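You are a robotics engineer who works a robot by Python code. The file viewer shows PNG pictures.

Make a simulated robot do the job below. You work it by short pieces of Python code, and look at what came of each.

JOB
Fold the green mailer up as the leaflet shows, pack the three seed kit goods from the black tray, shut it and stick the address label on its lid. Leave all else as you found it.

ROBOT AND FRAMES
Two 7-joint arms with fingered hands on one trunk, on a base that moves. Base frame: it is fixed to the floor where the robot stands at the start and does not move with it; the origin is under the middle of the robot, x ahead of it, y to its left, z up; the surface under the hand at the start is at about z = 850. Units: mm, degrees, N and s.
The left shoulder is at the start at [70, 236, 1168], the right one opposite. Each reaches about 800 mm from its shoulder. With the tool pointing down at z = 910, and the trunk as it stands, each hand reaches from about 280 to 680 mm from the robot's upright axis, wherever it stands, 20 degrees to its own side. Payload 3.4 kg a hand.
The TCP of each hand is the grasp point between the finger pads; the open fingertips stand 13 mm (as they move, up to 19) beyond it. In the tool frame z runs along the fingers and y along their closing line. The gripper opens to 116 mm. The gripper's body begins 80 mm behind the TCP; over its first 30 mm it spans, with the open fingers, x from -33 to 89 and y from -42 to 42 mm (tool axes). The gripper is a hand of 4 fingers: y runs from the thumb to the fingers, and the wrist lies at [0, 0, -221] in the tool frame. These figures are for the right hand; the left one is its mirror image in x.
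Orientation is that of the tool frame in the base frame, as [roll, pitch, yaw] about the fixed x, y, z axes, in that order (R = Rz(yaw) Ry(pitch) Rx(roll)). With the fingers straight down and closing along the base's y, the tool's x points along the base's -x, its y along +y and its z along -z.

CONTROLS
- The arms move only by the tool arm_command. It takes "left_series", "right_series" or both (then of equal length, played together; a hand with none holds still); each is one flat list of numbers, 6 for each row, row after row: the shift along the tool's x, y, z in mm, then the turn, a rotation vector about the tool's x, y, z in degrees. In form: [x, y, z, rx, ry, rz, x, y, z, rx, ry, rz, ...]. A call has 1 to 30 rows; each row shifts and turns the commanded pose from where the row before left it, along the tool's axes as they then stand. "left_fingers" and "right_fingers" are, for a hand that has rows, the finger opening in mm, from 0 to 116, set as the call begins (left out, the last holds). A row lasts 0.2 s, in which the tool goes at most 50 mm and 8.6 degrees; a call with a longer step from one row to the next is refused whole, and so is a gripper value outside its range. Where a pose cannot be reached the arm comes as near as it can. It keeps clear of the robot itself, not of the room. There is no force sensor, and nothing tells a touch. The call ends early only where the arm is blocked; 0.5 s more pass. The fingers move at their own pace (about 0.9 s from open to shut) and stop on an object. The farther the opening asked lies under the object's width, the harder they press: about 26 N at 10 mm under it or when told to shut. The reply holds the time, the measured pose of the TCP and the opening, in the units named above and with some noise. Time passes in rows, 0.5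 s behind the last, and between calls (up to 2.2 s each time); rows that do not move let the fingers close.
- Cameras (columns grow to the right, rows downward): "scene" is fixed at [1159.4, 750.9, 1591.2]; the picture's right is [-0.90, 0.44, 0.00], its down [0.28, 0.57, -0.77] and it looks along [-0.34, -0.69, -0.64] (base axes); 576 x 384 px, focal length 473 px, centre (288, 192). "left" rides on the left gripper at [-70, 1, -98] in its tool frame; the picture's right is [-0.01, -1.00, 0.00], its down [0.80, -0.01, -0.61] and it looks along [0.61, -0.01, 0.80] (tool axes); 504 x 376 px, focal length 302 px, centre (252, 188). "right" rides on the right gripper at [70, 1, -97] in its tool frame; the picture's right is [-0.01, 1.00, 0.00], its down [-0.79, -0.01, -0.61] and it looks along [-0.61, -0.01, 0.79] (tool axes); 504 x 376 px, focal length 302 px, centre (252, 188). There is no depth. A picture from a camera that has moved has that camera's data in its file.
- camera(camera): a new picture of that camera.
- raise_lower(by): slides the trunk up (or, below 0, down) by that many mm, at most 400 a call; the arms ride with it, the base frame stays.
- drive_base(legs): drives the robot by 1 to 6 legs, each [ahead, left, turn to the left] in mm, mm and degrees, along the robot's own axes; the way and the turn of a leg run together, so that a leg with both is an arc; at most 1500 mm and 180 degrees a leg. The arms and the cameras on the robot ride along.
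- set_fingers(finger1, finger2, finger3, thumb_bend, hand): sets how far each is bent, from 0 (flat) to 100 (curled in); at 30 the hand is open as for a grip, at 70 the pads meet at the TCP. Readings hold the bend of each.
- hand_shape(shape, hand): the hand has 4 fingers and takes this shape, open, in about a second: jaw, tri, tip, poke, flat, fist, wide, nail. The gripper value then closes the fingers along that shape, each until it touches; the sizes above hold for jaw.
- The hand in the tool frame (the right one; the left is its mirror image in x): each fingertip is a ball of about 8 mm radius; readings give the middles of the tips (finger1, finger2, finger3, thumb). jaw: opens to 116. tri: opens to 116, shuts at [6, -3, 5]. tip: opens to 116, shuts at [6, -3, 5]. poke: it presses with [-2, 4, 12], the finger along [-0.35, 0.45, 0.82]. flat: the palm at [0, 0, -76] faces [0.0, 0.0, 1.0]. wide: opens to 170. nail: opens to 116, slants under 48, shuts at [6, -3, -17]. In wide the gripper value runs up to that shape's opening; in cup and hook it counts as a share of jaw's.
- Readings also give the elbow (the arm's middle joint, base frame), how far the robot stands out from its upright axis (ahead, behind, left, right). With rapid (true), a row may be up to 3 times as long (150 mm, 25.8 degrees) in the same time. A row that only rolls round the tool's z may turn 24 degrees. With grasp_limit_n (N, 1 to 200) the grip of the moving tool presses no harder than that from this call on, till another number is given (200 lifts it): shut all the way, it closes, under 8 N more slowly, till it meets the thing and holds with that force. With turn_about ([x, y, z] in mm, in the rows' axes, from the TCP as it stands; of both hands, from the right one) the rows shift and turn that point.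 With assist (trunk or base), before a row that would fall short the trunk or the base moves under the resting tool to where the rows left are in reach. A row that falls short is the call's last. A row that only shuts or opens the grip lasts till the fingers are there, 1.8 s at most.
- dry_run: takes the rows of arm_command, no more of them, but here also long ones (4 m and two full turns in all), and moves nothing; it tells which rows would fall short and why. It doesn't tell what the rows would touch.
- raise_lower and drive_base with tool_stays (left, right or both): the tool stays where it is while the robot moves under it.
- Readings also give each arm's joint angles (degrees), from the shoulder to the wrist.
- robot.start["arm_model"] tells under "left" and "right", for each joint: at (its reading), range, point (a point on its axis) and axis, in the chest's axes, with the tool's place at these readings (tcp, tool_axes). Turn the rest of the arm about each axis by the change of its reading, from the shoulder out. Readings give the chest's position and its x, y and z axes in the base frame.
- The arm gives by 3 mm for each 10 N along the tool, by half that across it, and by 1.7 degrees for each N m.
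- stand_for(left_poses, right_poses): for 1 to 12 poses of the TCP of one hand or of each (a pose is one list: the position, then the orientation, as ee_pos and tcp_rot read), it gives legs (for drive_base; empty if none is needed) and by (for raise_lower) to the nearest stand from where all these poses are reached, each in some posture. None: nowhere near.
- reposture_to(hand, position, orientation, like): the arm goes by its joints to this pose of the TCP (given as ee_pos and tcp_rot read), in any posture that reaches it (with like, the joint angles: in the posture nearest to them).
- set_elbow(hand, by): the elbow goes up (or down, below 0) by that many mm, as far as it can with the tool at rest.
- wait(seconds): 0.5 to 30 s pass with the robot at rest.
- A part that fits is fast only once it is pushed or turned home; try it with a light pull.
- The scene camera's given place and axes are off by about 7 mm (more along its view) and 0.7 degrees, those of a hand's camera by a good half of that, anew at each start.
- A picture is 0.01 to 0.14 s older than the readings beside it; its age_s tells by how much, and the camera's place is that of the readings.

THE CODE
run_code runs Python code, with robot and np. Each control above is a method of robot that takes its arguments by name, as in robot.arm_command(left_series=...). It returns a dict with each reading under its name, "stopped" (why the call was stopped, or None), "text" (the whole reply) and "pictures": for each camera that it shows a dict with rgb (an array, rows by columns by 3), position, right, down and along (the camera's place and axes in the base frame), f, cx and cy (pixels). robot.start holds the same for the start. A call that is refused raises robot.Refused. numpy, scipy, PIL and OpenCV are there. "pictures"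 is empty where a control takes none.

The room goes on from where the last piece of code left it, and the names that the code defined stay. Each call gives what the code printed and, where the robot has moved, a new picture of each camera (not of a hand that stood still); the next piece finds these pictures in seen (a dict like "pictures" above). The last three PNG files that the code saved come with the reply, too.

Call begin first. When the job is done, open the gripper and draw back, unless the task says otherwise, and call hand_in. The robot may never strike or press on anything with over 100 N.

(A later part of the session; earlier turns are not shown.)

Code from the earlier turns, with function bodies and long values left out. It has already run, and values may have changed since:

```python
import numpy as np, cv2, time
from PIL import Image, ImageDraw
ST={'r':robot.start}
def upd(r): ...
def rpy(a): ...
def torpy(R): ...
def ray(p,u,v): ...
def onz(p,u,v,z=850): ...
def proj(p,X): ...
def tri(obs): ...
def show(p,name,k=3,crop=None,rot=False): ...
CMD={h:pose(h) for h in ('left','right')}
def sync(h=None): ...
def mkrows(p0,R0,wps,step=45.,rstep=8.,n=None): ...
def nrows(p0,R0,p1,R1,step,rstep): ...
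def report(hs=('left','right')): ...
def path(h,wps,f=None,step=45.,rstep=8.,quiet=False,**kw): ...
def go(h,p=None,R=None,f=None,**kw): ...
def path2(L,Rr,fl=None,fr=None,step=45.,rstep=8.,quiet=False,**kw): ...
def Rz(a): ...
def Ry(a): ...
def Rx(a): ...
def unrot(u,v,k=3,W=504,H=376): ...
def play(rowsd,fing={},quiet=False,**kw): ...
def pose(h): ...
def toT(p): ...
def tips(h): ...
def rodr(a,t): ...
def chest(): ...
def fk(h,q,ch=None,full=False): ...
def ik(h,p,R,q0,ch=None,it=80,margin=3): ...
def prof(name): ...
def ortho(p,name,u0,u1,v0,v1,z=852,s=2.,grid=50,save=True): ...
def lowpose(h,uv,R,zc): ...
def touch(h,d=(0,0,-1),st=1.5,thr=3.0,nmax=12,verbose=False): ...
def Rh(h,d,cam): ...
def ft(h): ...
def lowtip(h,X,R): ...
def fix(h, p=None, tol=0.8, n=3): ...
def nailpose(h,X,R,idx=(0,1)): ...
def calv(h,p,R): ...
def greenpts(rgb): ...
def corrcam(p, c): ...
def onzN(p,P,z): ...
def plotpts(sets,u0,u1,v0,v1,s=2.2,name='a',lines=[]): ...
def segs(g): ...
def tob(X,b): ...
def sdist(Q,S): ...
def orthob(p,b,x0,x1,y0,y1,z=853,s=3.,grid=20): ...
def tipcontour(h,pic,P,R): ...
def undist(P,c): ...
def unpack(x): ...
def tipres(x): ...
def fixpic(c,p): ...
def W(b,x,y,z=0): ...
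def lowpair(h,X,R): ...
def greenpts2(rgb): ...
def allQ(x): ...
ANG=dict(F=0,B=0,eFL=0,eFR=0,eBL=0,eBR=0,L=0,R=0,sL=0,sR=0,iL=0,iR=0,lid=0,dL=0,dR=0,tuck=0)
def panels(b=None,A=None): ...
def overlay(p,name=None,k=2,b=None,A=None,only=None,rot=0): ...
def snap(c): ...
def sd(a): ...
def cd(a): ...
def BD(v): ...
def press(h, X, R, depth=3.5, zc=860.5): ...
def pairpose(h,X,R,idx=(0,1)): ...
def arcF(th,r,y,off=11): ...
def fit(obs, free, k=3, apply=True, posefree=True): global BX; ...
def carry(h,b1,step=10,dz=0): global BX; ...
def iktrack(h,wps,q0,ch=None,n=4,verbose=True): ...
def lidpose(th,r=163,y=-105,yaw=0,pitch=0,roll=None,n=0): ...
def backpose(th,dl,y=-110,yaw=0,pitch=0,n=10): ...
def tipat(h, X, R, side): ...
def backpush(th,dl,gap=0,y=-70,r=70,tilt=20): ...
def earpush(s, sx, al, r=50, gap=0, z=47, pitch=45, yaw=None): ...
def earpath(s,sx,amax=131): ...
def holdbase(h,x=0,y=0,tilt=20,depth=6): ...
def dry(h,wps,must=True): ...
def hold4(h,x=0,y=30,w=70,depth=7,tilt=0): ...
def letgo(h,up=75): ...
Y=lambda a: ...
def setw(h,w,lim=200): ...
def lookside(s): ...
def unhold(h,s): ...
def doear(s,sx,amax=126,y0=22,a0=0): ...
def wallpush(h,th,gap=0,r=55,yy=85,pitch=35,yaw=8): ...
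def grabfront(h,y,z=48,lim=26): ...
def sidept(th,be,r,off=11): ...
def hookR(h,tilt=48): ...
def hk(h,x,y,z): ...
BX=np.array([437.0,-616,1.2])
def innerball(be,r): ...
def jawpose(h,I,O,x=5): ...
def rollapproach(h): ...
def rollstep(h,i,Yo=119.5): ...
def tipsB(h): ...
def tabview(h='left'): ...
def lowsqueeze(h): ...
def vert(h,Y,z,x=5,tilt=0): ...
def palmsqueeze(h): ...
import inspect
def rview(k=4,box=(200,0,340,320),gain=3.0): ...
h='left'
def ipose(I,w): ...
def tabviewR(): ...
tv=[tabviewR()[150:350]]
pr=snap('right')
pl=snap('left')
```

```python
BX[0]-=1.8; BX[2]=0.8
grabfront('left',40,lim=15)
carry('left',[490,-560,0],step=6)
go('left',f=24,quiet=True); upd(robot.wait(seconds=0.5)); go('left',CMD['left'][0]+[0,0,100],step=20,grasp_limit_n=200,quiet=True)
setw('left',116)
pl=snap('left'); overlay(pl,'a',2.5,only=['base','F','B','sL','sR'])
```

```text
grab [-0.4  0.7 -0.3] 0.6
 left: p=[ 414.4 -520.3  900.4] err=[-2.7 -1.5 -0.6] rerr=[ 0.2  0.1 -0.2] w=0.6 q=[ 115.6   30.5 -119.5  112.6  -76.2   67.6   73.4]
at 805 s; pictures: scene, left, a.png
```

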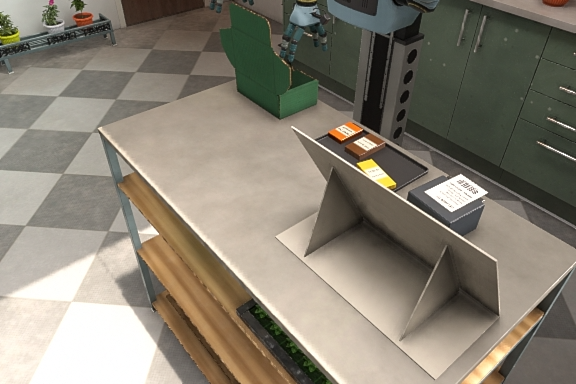

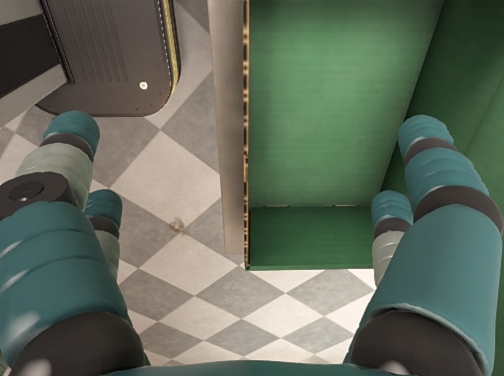

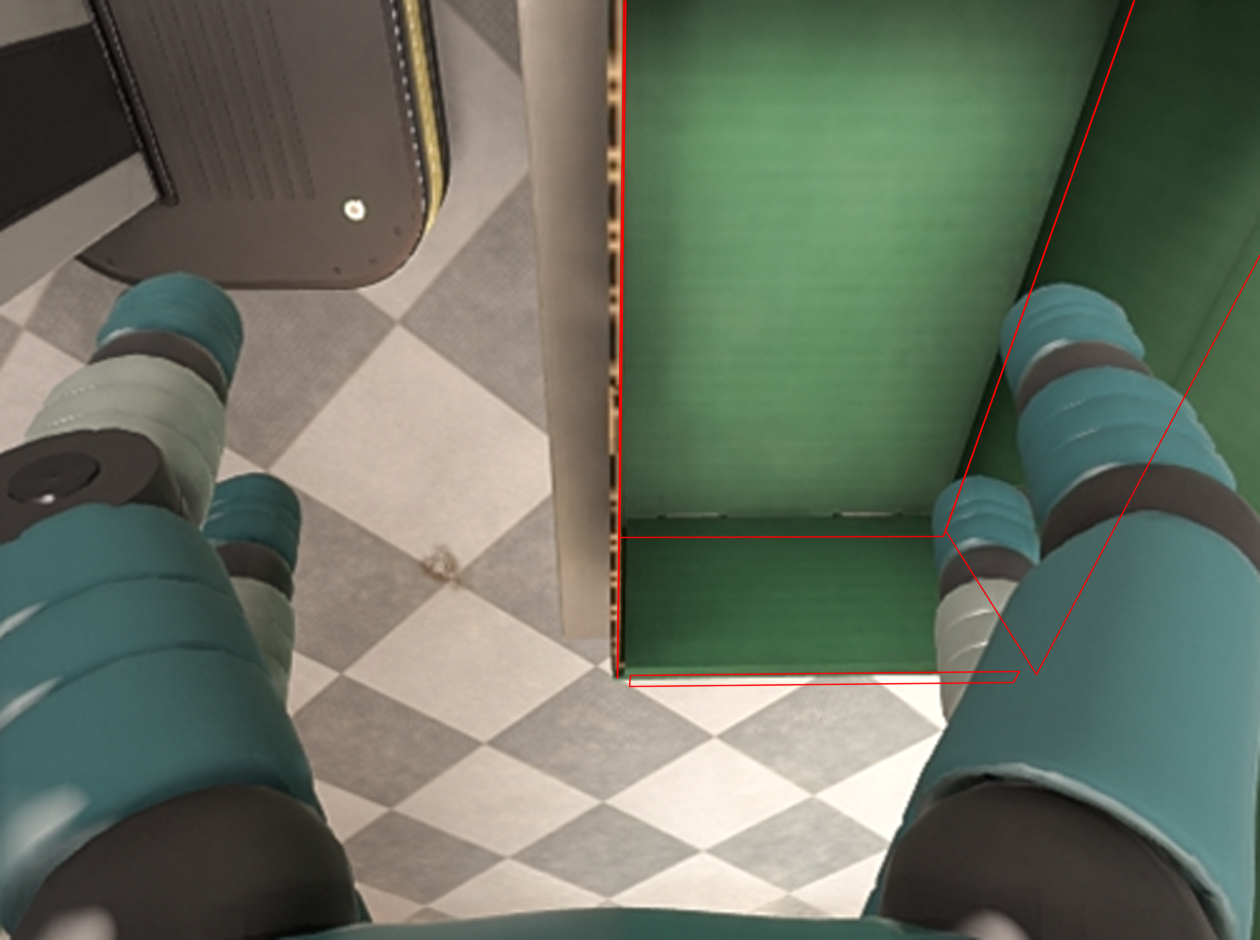

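```python
BX=np.array([488.,-557,0])
Rf=Rh('left',(0,0,-1),(-1,0,0))
wps=[(np.array([415,-480,1040.]),CMD['left'][1]),(np.array([400,-340,1040.]),Rf)]; dry('left',wps); path('left',wps)
r=upd(robot.drive_base(legs=[[45,110,0]])); sync(); print(r['stopped'],ST['r']['robot x, y, heading'],pose('left')[0],pose('right')[0])
go('left',np.array([500,-215,1010.]),Rf)
pa=snap('left'); show(pa,'a',2.5)
go('left',np.array([540,-110,1010.]),Rf)
pb=snap('left'); show(pb,'b',2.5)
```

```text
left: p=[ 400.  -339.  1039.9] err=[ 0.   1.  -0.1] rerr=[ 0.1  0.1 -0.2] w=115.5 q=[ 140.5   63.9 -123.6  116.   -66.2   93.1  135.8]
None [156.2, -475.5, 13.4] [ 445.  -228.2 1040.3] [ 464.1 -769.4 1037.2]
 left: p=[ 498.8 -214.  1009.2] err=[-1.2  1.  -0.8] rerr=[-0.3  0.3  0. ] w=115.5 q=[ 132.4   58.5 -124.5  105.   -69.    87.7  129.3]
 left: p=[ 540.6 -107.  1010.5] err=[0.6 3.  0.5] rerr=[0.1 0.1 0.1] w=115.5 q=[ 126.9   61.5 -122.6   85.9  -73.5   91.9  109.5]
at 813 s; pictures: scene, right, left, a.png, b.png
```

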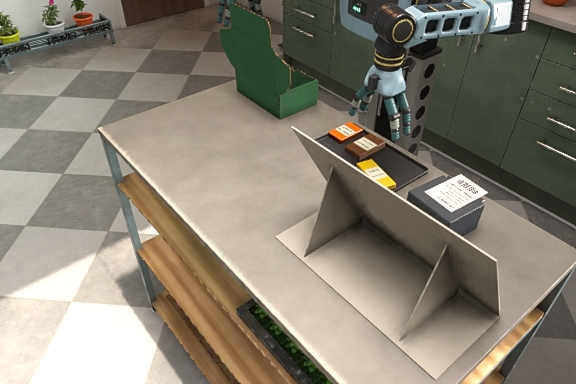

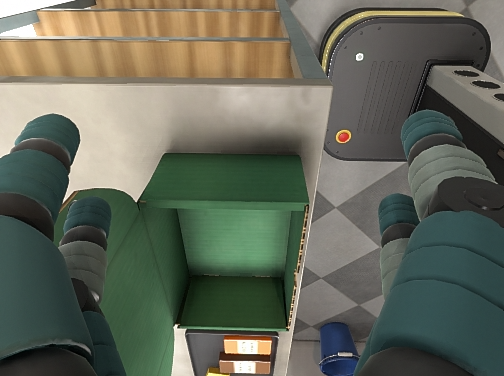

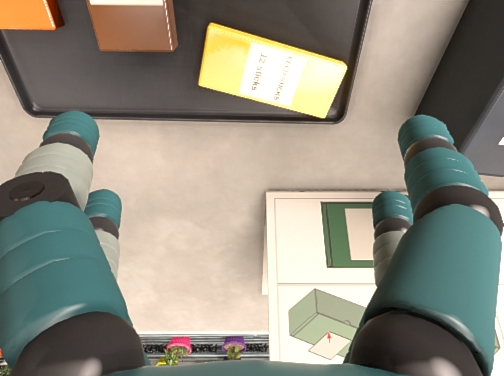

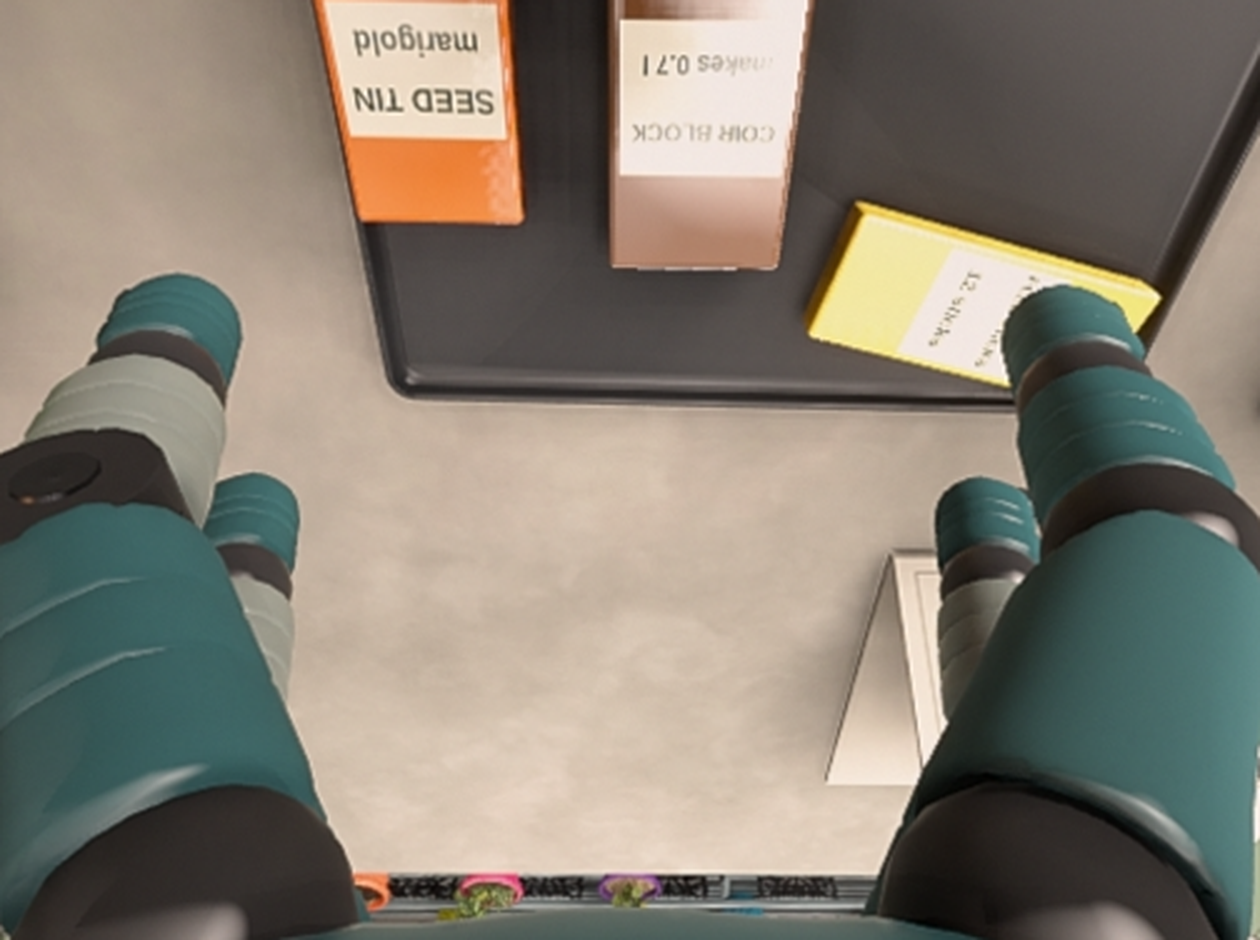

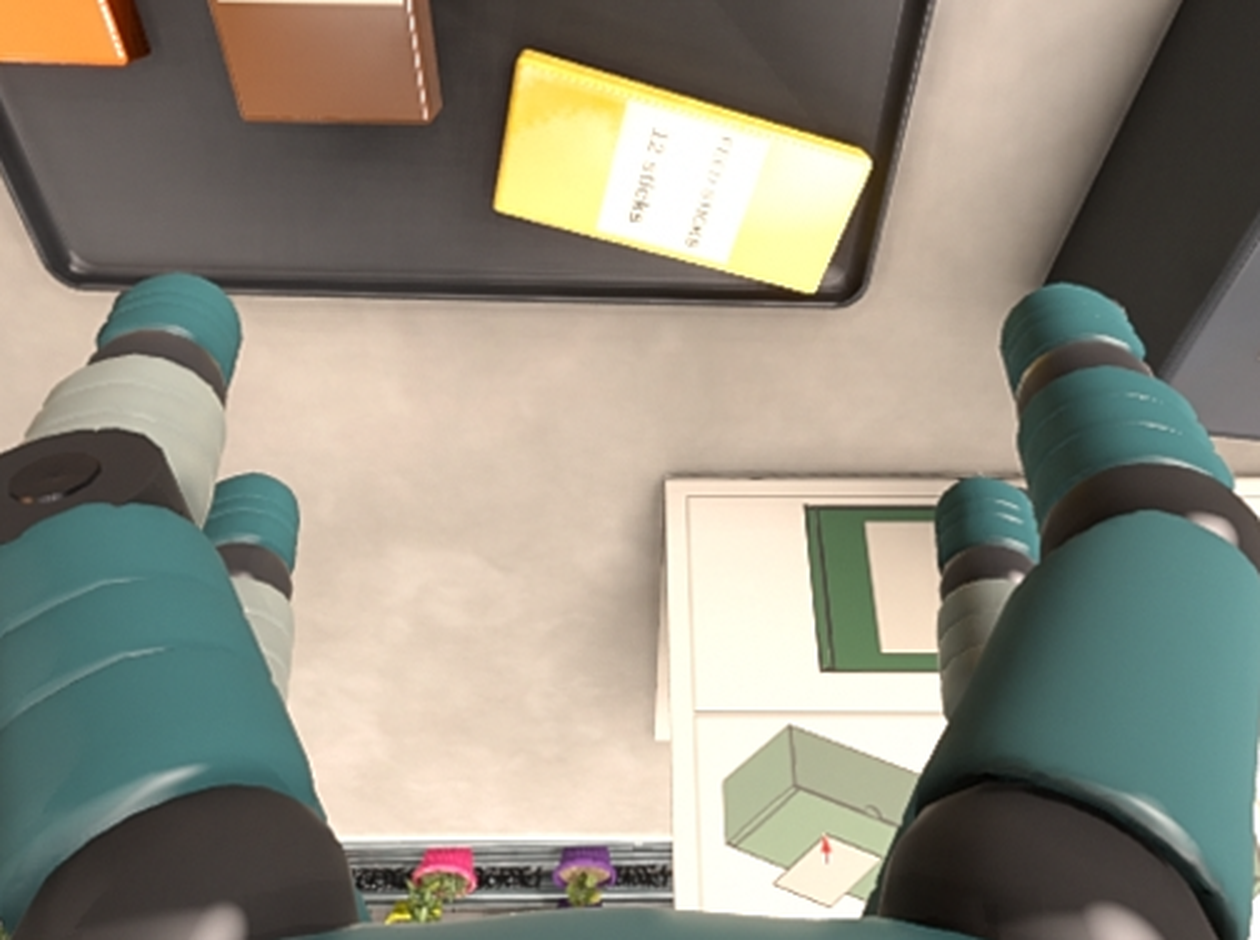

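```python
go('left',np.array([445,-130,1000.]),Rf,quiet=True); upd(robot.wait(seconds=0.5))
pc=snap('left'); show(pc,'a',2.5)
go('left',np.array([445,-270,1000.]),Rf,quiet=True); upd(robot.wait(seconds=0.5))
pd=snap('left'); show(pd,'b',2.5)
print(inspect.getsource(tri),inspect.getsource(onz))
```

```text
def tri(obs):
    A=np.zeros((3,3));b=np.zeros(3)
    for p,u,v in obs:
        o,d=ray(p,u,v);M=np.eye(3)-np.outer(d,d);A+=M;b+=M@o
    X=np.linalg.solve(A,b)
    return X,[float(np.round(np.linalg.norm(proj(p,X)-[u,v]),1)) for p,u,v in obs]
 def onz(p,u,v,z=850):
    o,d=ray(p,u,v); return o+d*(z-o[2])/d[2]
at 816 s; pictures: scene, left, a.png, b.png
```

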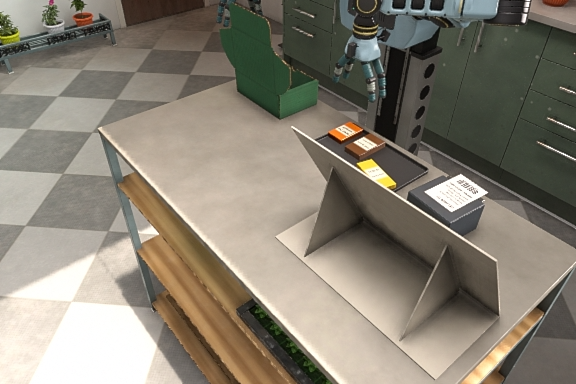

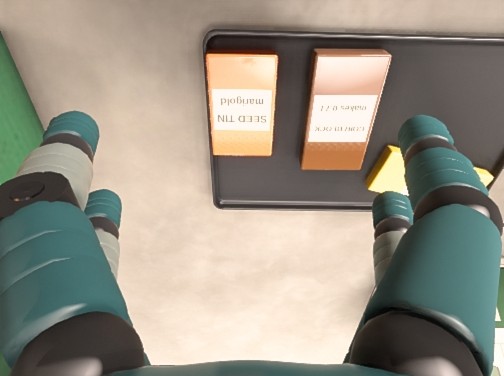

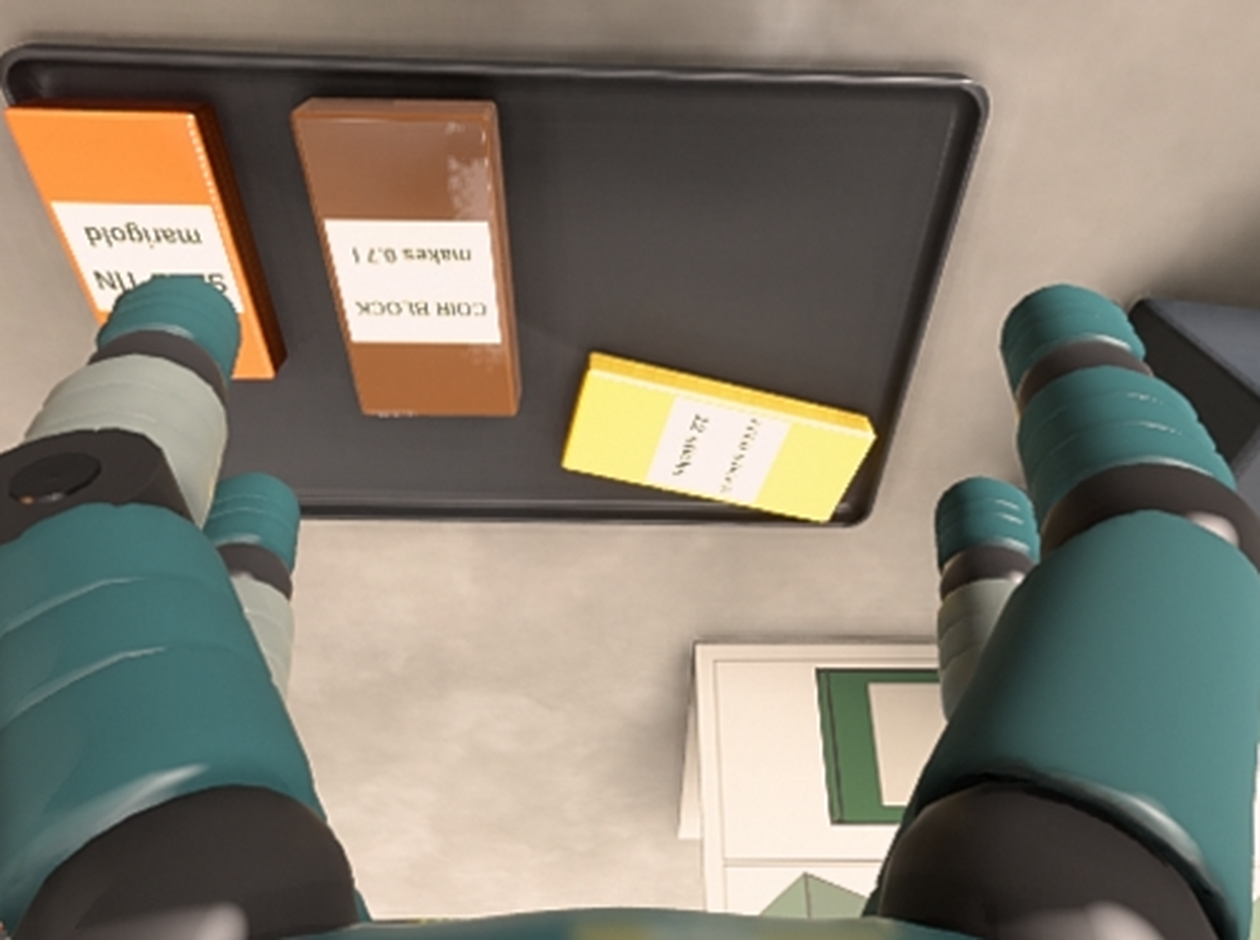

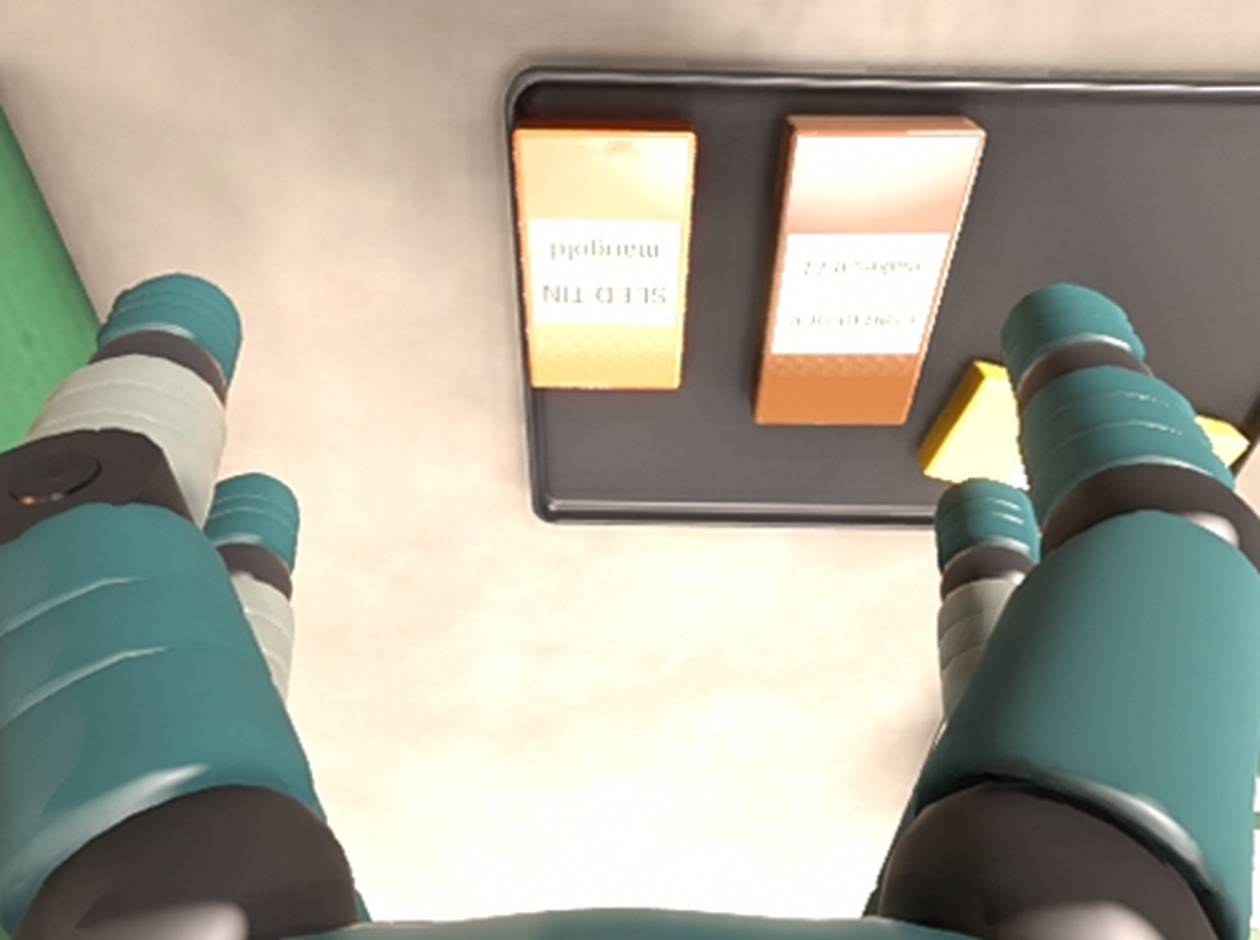

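```python
k=2.5
def T_(name,*obs):
    X,e=tri([(p,u/k,v/k) for p,u,v in obs]); print(name,X.round(1),e); return X
T_('tin nr',(pc,6,108),(pd,513,128)); T_('tin nl',(pc,194,112),(pd,696,131))
T_('tin fr',(pa,360,221),(pd,531,387)); T_('tin fl',(pa,524,224),(pd,681,389),(pc,275,379),(pb,130,66))
T_('coir nr',(pc,291,113),(pd,792,128)); T_('coir nl',(pc,496,117),(pd,986,131))
T_('coir fr',(pc,361,414),(pd,756,423),(pa,612,267),(pb,241,122)); T_('coir fl',(pc,517,416),(pd,906,425),(pa,779,270),(pb,433,124))
T_('st nr',(pc,587,367),(pb,519,60),(pa,868,212)); T_('st nl',(pc,876,435),(pb,872,163),(pa,1162,296))
T_('st fr',(pc,562,467),(pb,494,209),(pa,810,336),(pd,923,472)); T_('st fl',(pc,829,522),(pb,815,294))
T_('rim nr',(pc,22,47),(pd,530,72)); T_('rim fr',(pa,400,392),(pd,545,517),(pb,70,283))
for n,p,u,v in [('tin bottom nl',pc,210,101),('coir bottom',pc,310,97),('st bottom',pc,594,352)]: print(n,onz(p,u/k,v/k,853).round(1))
ortho(pc,'a',390,620,-330,0,z=875,s=3.5,grid=20);
```

```text
tin nr [ 425.4 -298.   868.8] [0.2, 0.2]
tin nl [ 425.4 -246.1  869. ] [0.0, 0.0]
tin fr [ 510.1 -298.3  870.7] [0.6, 0.6]
tin fl [ 510.4 -246.2  870.2] [1.1, 1.0, 0.5, 0.7]
coir nr [ 424.5 -219.   869.4] [0.8, 0.8]
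coir nl [ 425.1 -162.7  866.9] [0.9, 0.9]
coir fr [ 523.6 -218.6  871.5] [0.5, 1.3, 0.7, 1.5]
coir fl [ 524.  -163.7  870.3] [0.2, 1.0, 0.9, 0.6]
st nr [ 507.2 -138.1  864.6] [0.8, 1.7, 1.3]
st nl [533.9 -31.4 864.6] [0.2, 1.3, 1.0]
st fr [ 550.2 -148.9  865. ] [0.2, 0.8, 0.4, 1.1]
st fl [578.7 -41.2 862.6] [0.6, 0.7]
rim nr [ 412.2 -293.4  859.3] [1.0, 0.9]
rim fr [ 579.3 -298.7  860.6] [1.5, 1.4, 0.8]
tin bottom nl [ 425.8 -248.9  853. ]
coir bottom [ 424.2 -219.1  853. ]
st bottom [ 507.1 -136.6  853. ]
at 816 s; pictures: a.png
```

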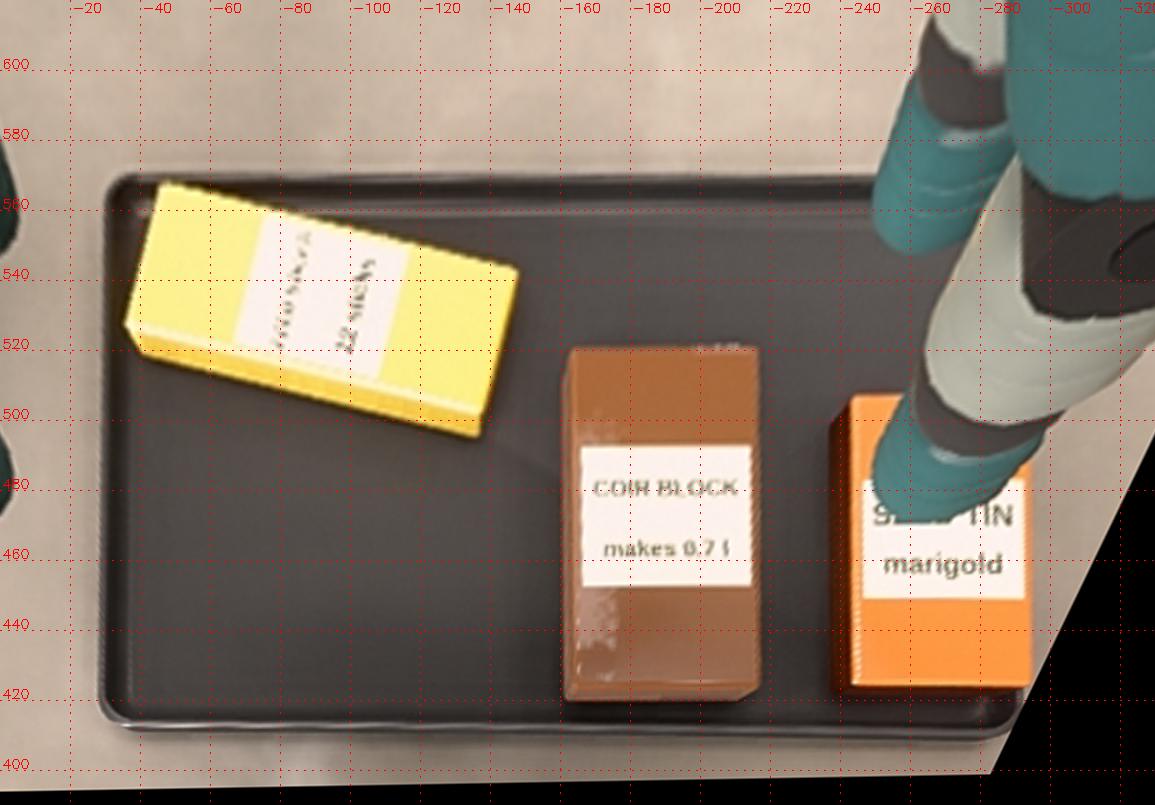

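```python
h='left'
def settle(h,p,R=None,n=3):
    # go to p and take out the mean error of the measured pose
    go(h,p,R,quiet=True,step=12)
    es=[]
    for i in range(n): upd(robot.wait(seconds=0.5)); es.append(pose(h)[0]-p)
    e=np.mean(es,0); return e
setw(h,65)
pc0=np.array([474.3,-191,869.])
go(h,pc0+[0,0,60],Rf,quiet=True); print(settle(h,pc0+[0,0,20]))
p=snap(h); show(p,'a',2.5)
def drawbox(p,name,C,k=2.5):
    im=cv2.resize(p['rgb'],None,fx=k,fy=k,interpolation=cv2.INTER_CUBIC)
    for c in C:
        uv=proj(p,np.array(c,float))*k; cv2.polylines(im,[uv.astype(np.int32)],True,(255,0,0),1,cv2.LINE_AA)
    Image.fromarray(im).save(name+'.png')
COIR=[(424.8,-218.8,871),(424.8,-163.2,871),(523.8,-163.2,871),(523.8,-218.8,871)]
TIN=[(425.4,-298.2,870),(425.4,-246.2,870),(510.3,-246.2,870),(510.3,-298.2,870)]
STK=[(507.2,-138.1,865),(533.9,-31.4,865),(578.7,-41.2,865),(550.2,-148.9,865)]
drawbox(p,'a',[COIR,TIN,STK])
```

```text
[-1.7  1.1 -0.8]
at 822 s; pictures: scene, left, a.png
```

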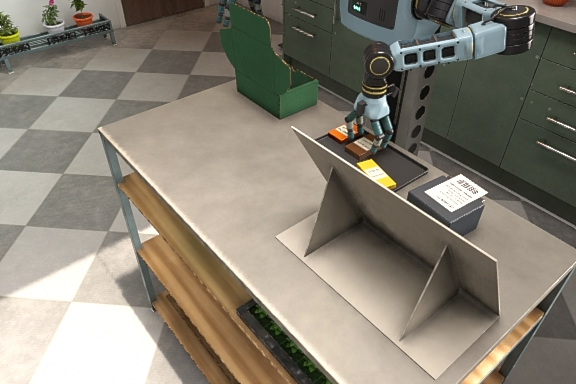

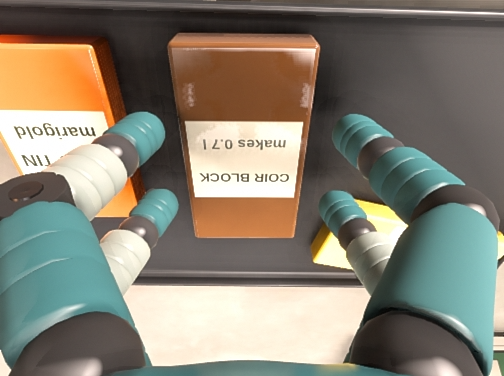

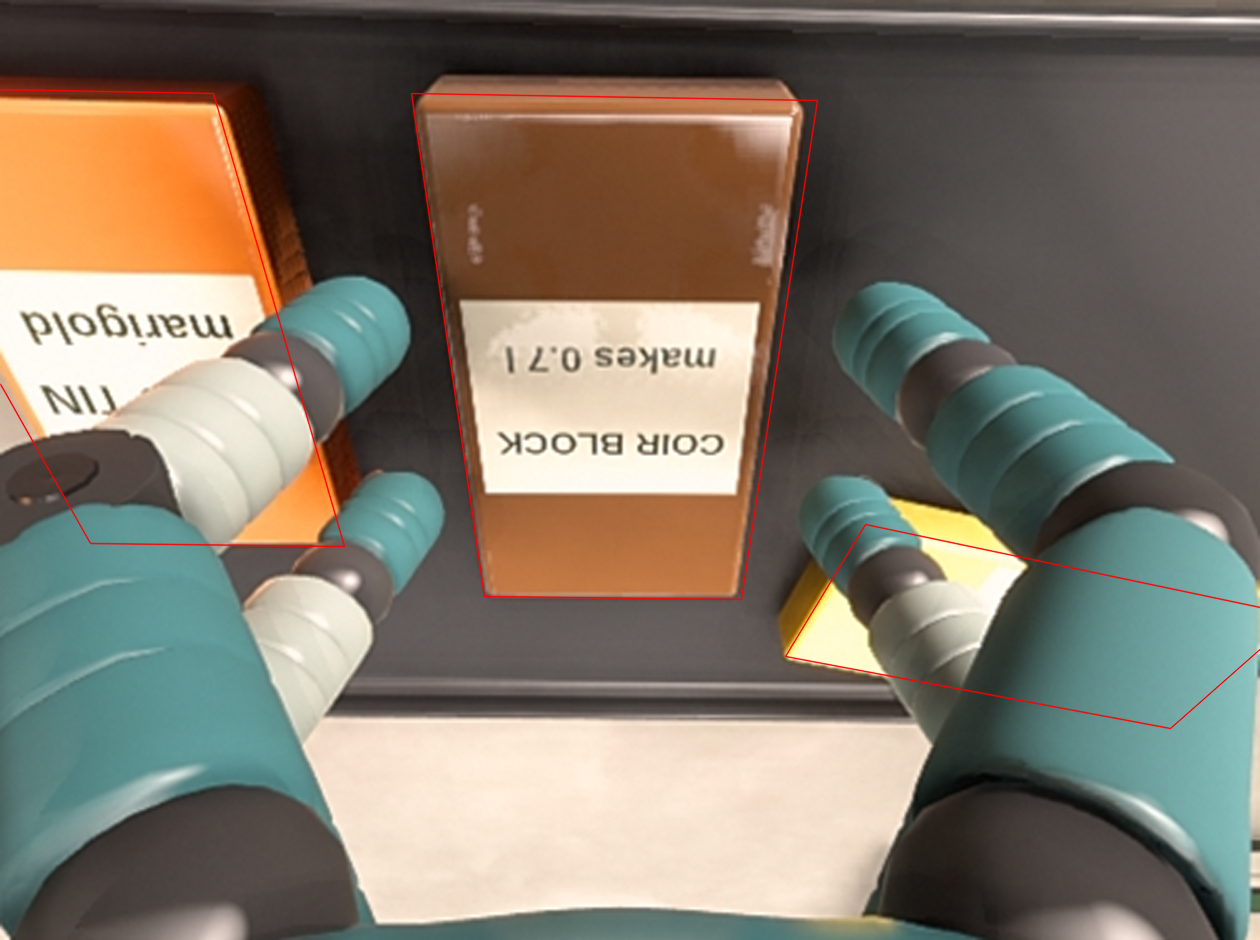

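```python
pg=pc0+[2,-2,0.5]
print(settle(h,pg,n=2)); print(tips(h))
go(h,f=40,grasp_limit_n=14,quiet=True); upd(robot.wait(seconds=0.8)); print(ST['r']['left_gripper_width'],pose(h)[0]-pg); print(tips(h))
go(h,pg+[0,0,30],step=8,quiet=True); print(ST['r']['left_gripper_width'])
show(snap(h),'a',2)
```

```text
[-0.8  1.9 -1.8]
[[ 456.3 -230.2  862.6]
 [ 494.3 -231.5  863. ]
 [ 494.6 -151.2  863. ]
 [ 456.1 -151.3  863.3]]
49.5 [-0.8  1.9 -2. ]
[[ 456.7 -224.   862.5]
 [ 494.4 -224.4  862.8]
 [ 494.6 -159.4  863.8]
 [ 456.7 -158.7  864.1]]
49.5
at 827 s; pictures: scene, left, a.png
```

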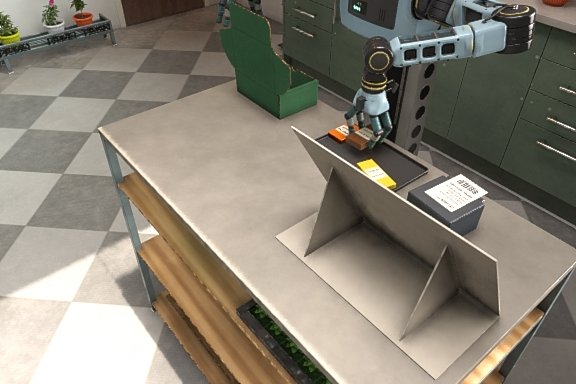

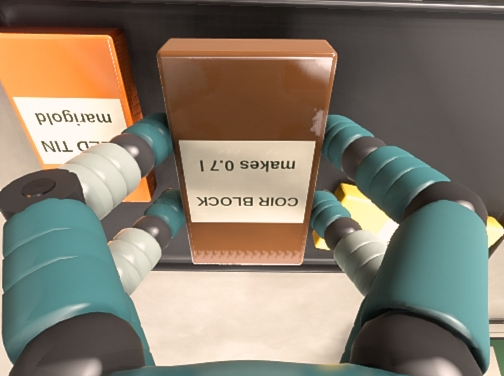

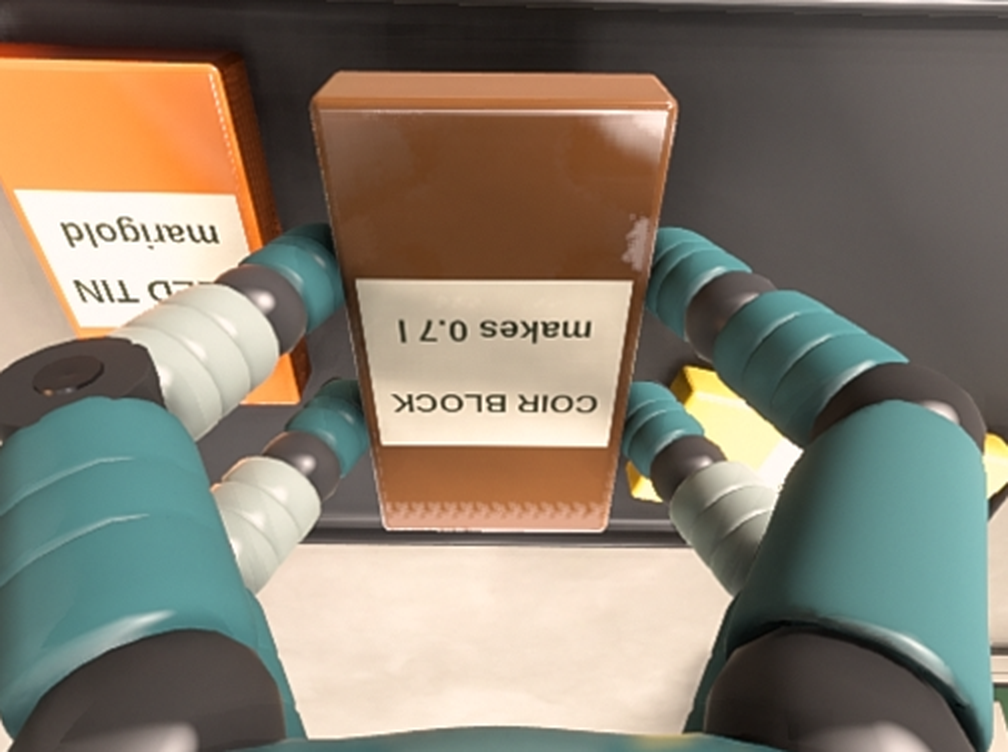

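```python
wps=[(np.array([470,-193,990.]),Rf),(W(BX,-15,0,140),Rf)]; dry(h,wps+[(W(BX,2,-25,18),Rf)]); path(h,wps,step=30)
upd(robot.wait(seconds=0.5))
p=snap(h); overlay(p,'a',2.5,only=['base','F','B','sL','sR','lid'])
pr=snap('right'); overlay(pr,'b',2.5,only=['base','F','B','sL','sR','lid'])
```

```text
left: p=[ 470.8 -554.   989.2] err=[-2.2  3.  -0.8] rerr=[ 0.3  0.1 -0. ] w=49.5 q=[ 114.4    4.5 -103.5   85.1  -64.7   81.7  165.6]
at 832 s; pictures: scene, left, a.png, b.png
```

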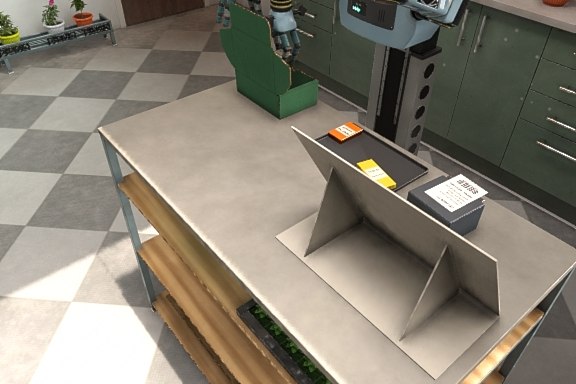

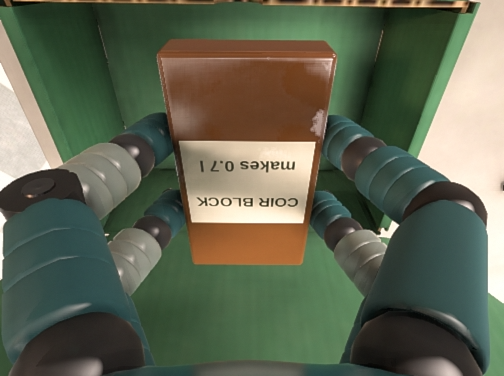

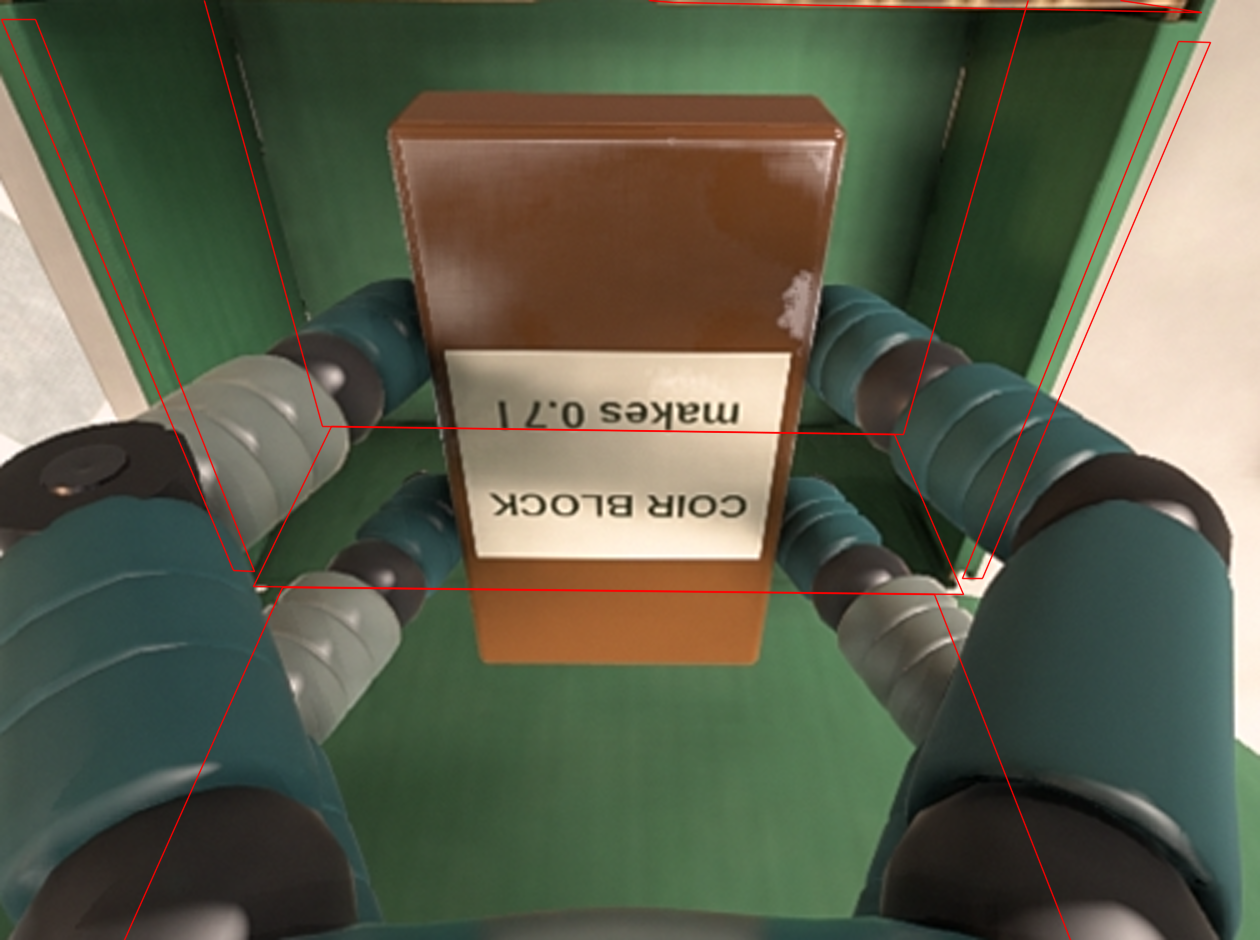

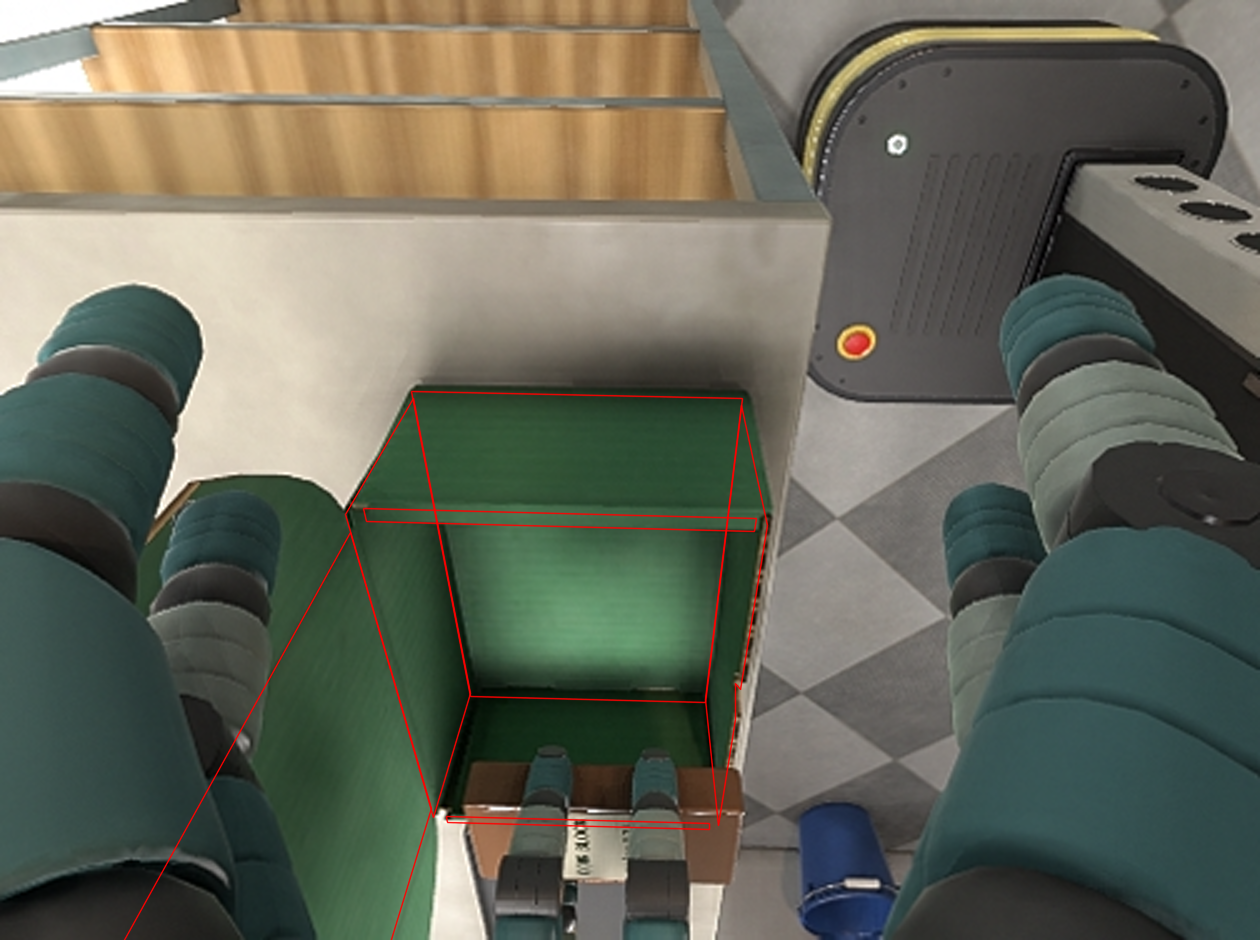

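```python
BX=np.array([486.5,-559,0])
go(h,W(BX,4,-25,110),Rf,step=20,quiet=True)
go(h,W(BX,4,-25,26),step=12); print(pose(h)[0]-CMD[h][0])
go(h,W(BX,4,-25,19),step=3); upd(robot.wait(seconds=0.5)); print(pose(h)[0]-CMD[h][0],tipsB(h))
show(snap(h),'a',2)
```

```text
left: p=[ 487.4 -584.4  875.4] err=[-3.1 -0.4 -0.6] rerr=[ 0.2  0.1 -0. ] w=49.5 q=[ 102.4   -4.6 -111.5   75.3  -71.6   72.1  164.3]
[-3.1 -0.4 -0.6]
 left: p=[ 490.  -582.9  868.7] err=[-0.5  1.1 -0.3] rerr=[ 0.2  0.1 -0. ] w=49.3 q=[ 101.7   -4.7 -112.1   75.   -72.1   71.4  164.1]
[-0.4  0.6  0. ] [[-15.2 -57.3  14. ]
 [ 22.5 -57.7  14.3]
 [ 22.7   9.1  15.6]
 [-15.2   8.   15.6]]
at 837 s; pictures: scene, left, a.png
```

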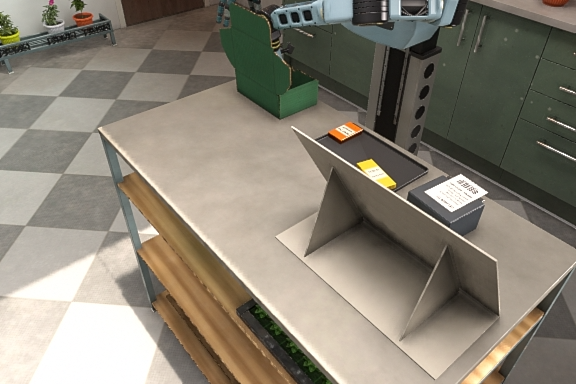

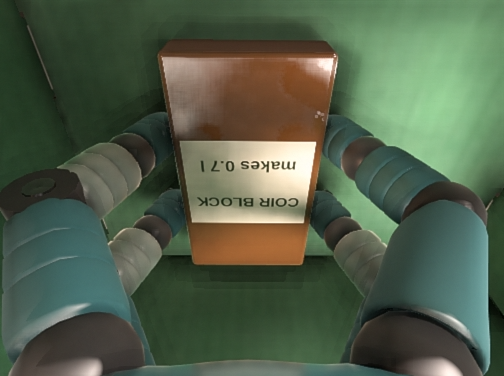

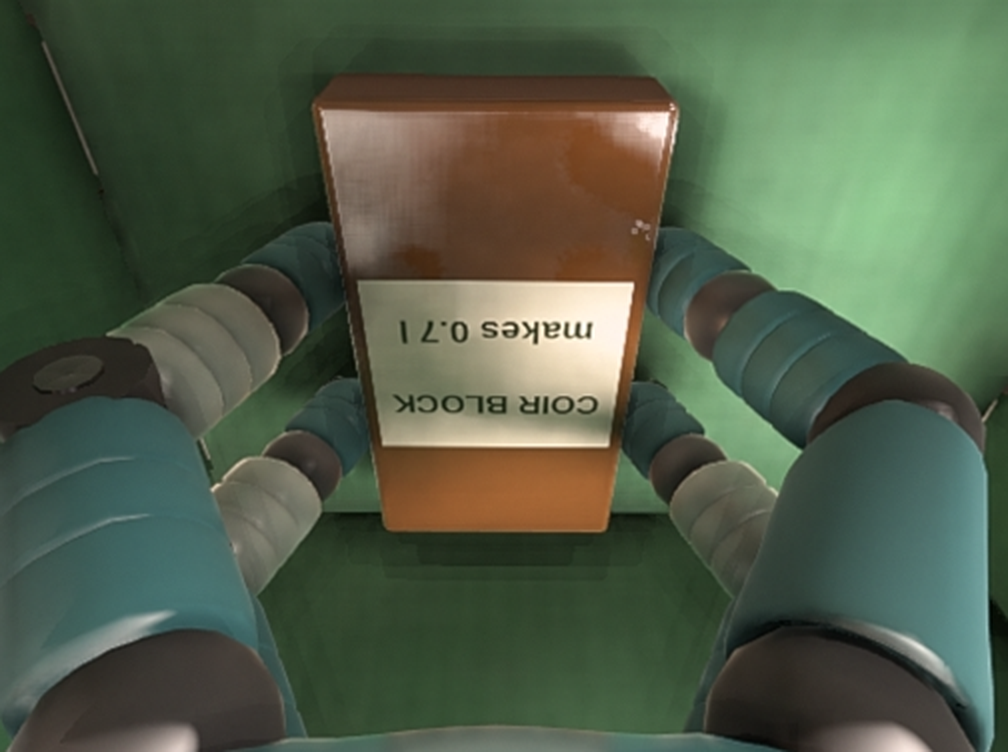

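```python
go(h,W(BX,4,-25,17.5),step=3,quiet=True)
setw(h,59)
go(h,W(BX,4,-25,48),step=10,quiet=True); go(h,W(BX,4,26,48),step=20,quiet=True); setw(h,2,lim=14)
go(h,W(BX,4,26,20),step=10,quiet=True); print(tipsB(h))
go(h,W(BX,4,-10,20),step=5,quiet=True); go(h,W(BX,4,-2,20),quiet=True); go(h,W(BX,-5,0,135),step=25,quiet=True); setw(h,64)
p=snap(h); overlay(p,'a',2.5,only=['base','F','B','sL','sR','lid'])
```

```text
width left 0.0
[[-16.4  18.   16. ]
 [ 21.   20.7  17. ]
 [ 20.9  30.   17.1]
 [-17.   28.6  17.1]]
at 854 s; pictures: scene, left, a.png
```

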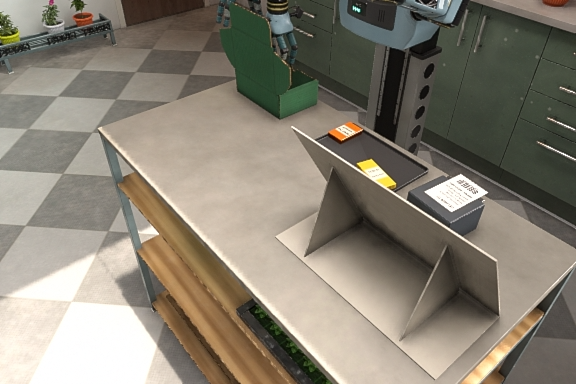

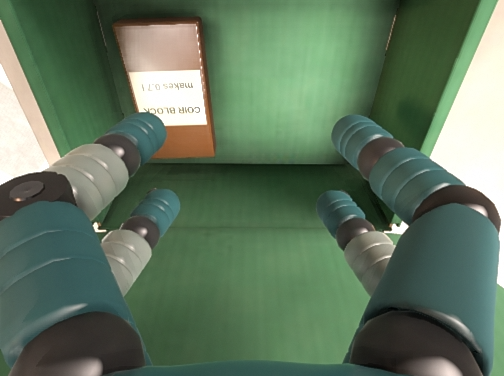

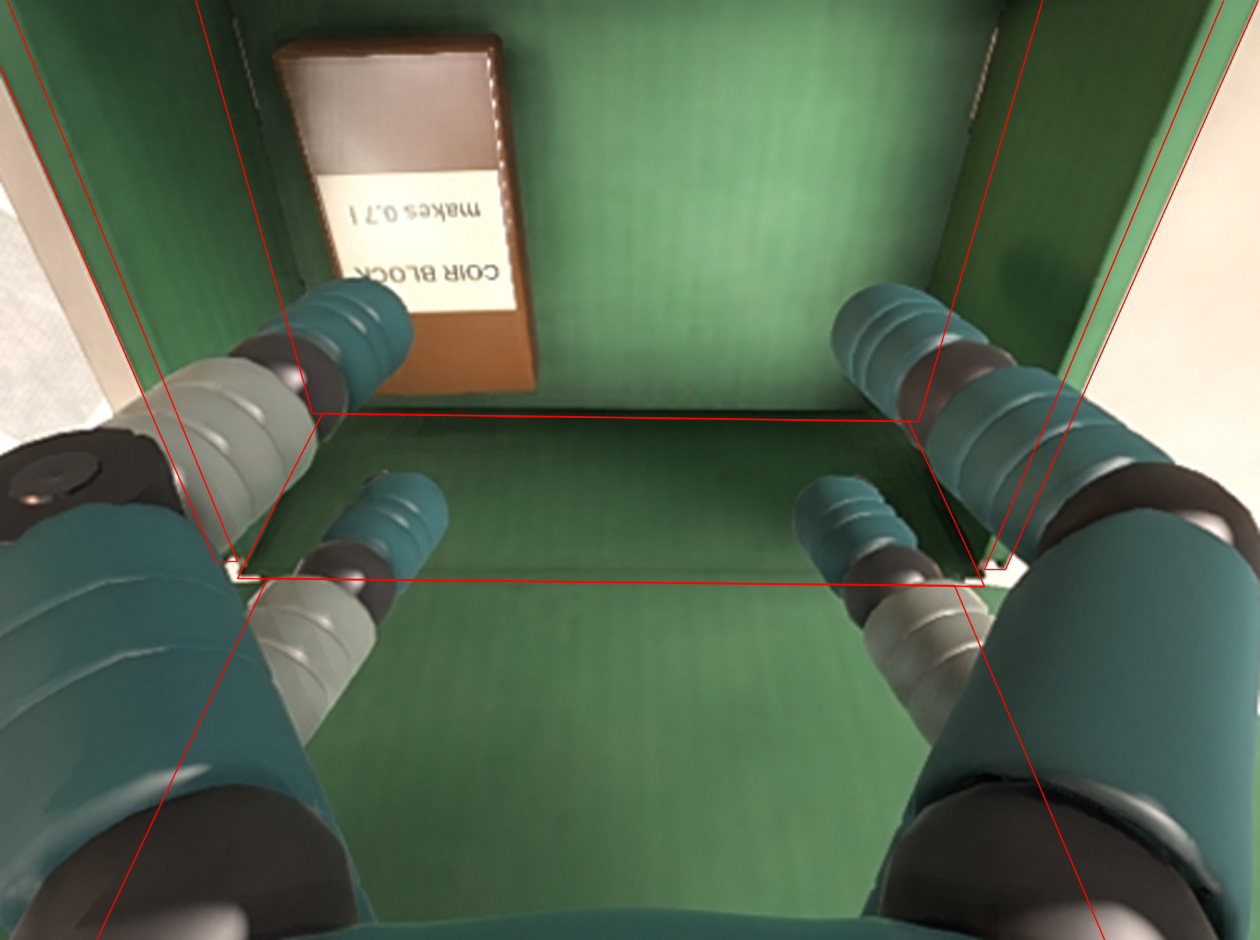

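```python
pt=np.array([467.8,-272.2,869.])
path(h,[(np.array([470,-272,985.]),Rf)],step=40,quiet=True); go(h,pt+[1,-1.5,25],step=20,quiet=True); upd(robot.wait(seconds=0.5)); print(pose(h)[0]-pt)
p1=snap(h); drawbox(p1,'a',[TIN,STK])
go(h,pt+[1,-60,35],step=20,quiet=True); upd(robot.wait(seconds=0.5))
p2=snap(h); drawbox(p2,'b',[TIN,STK])
```

```text
[ 0.9  1.  25.8]
at 859 s; pictures: scene, left, a.png, b.png
```

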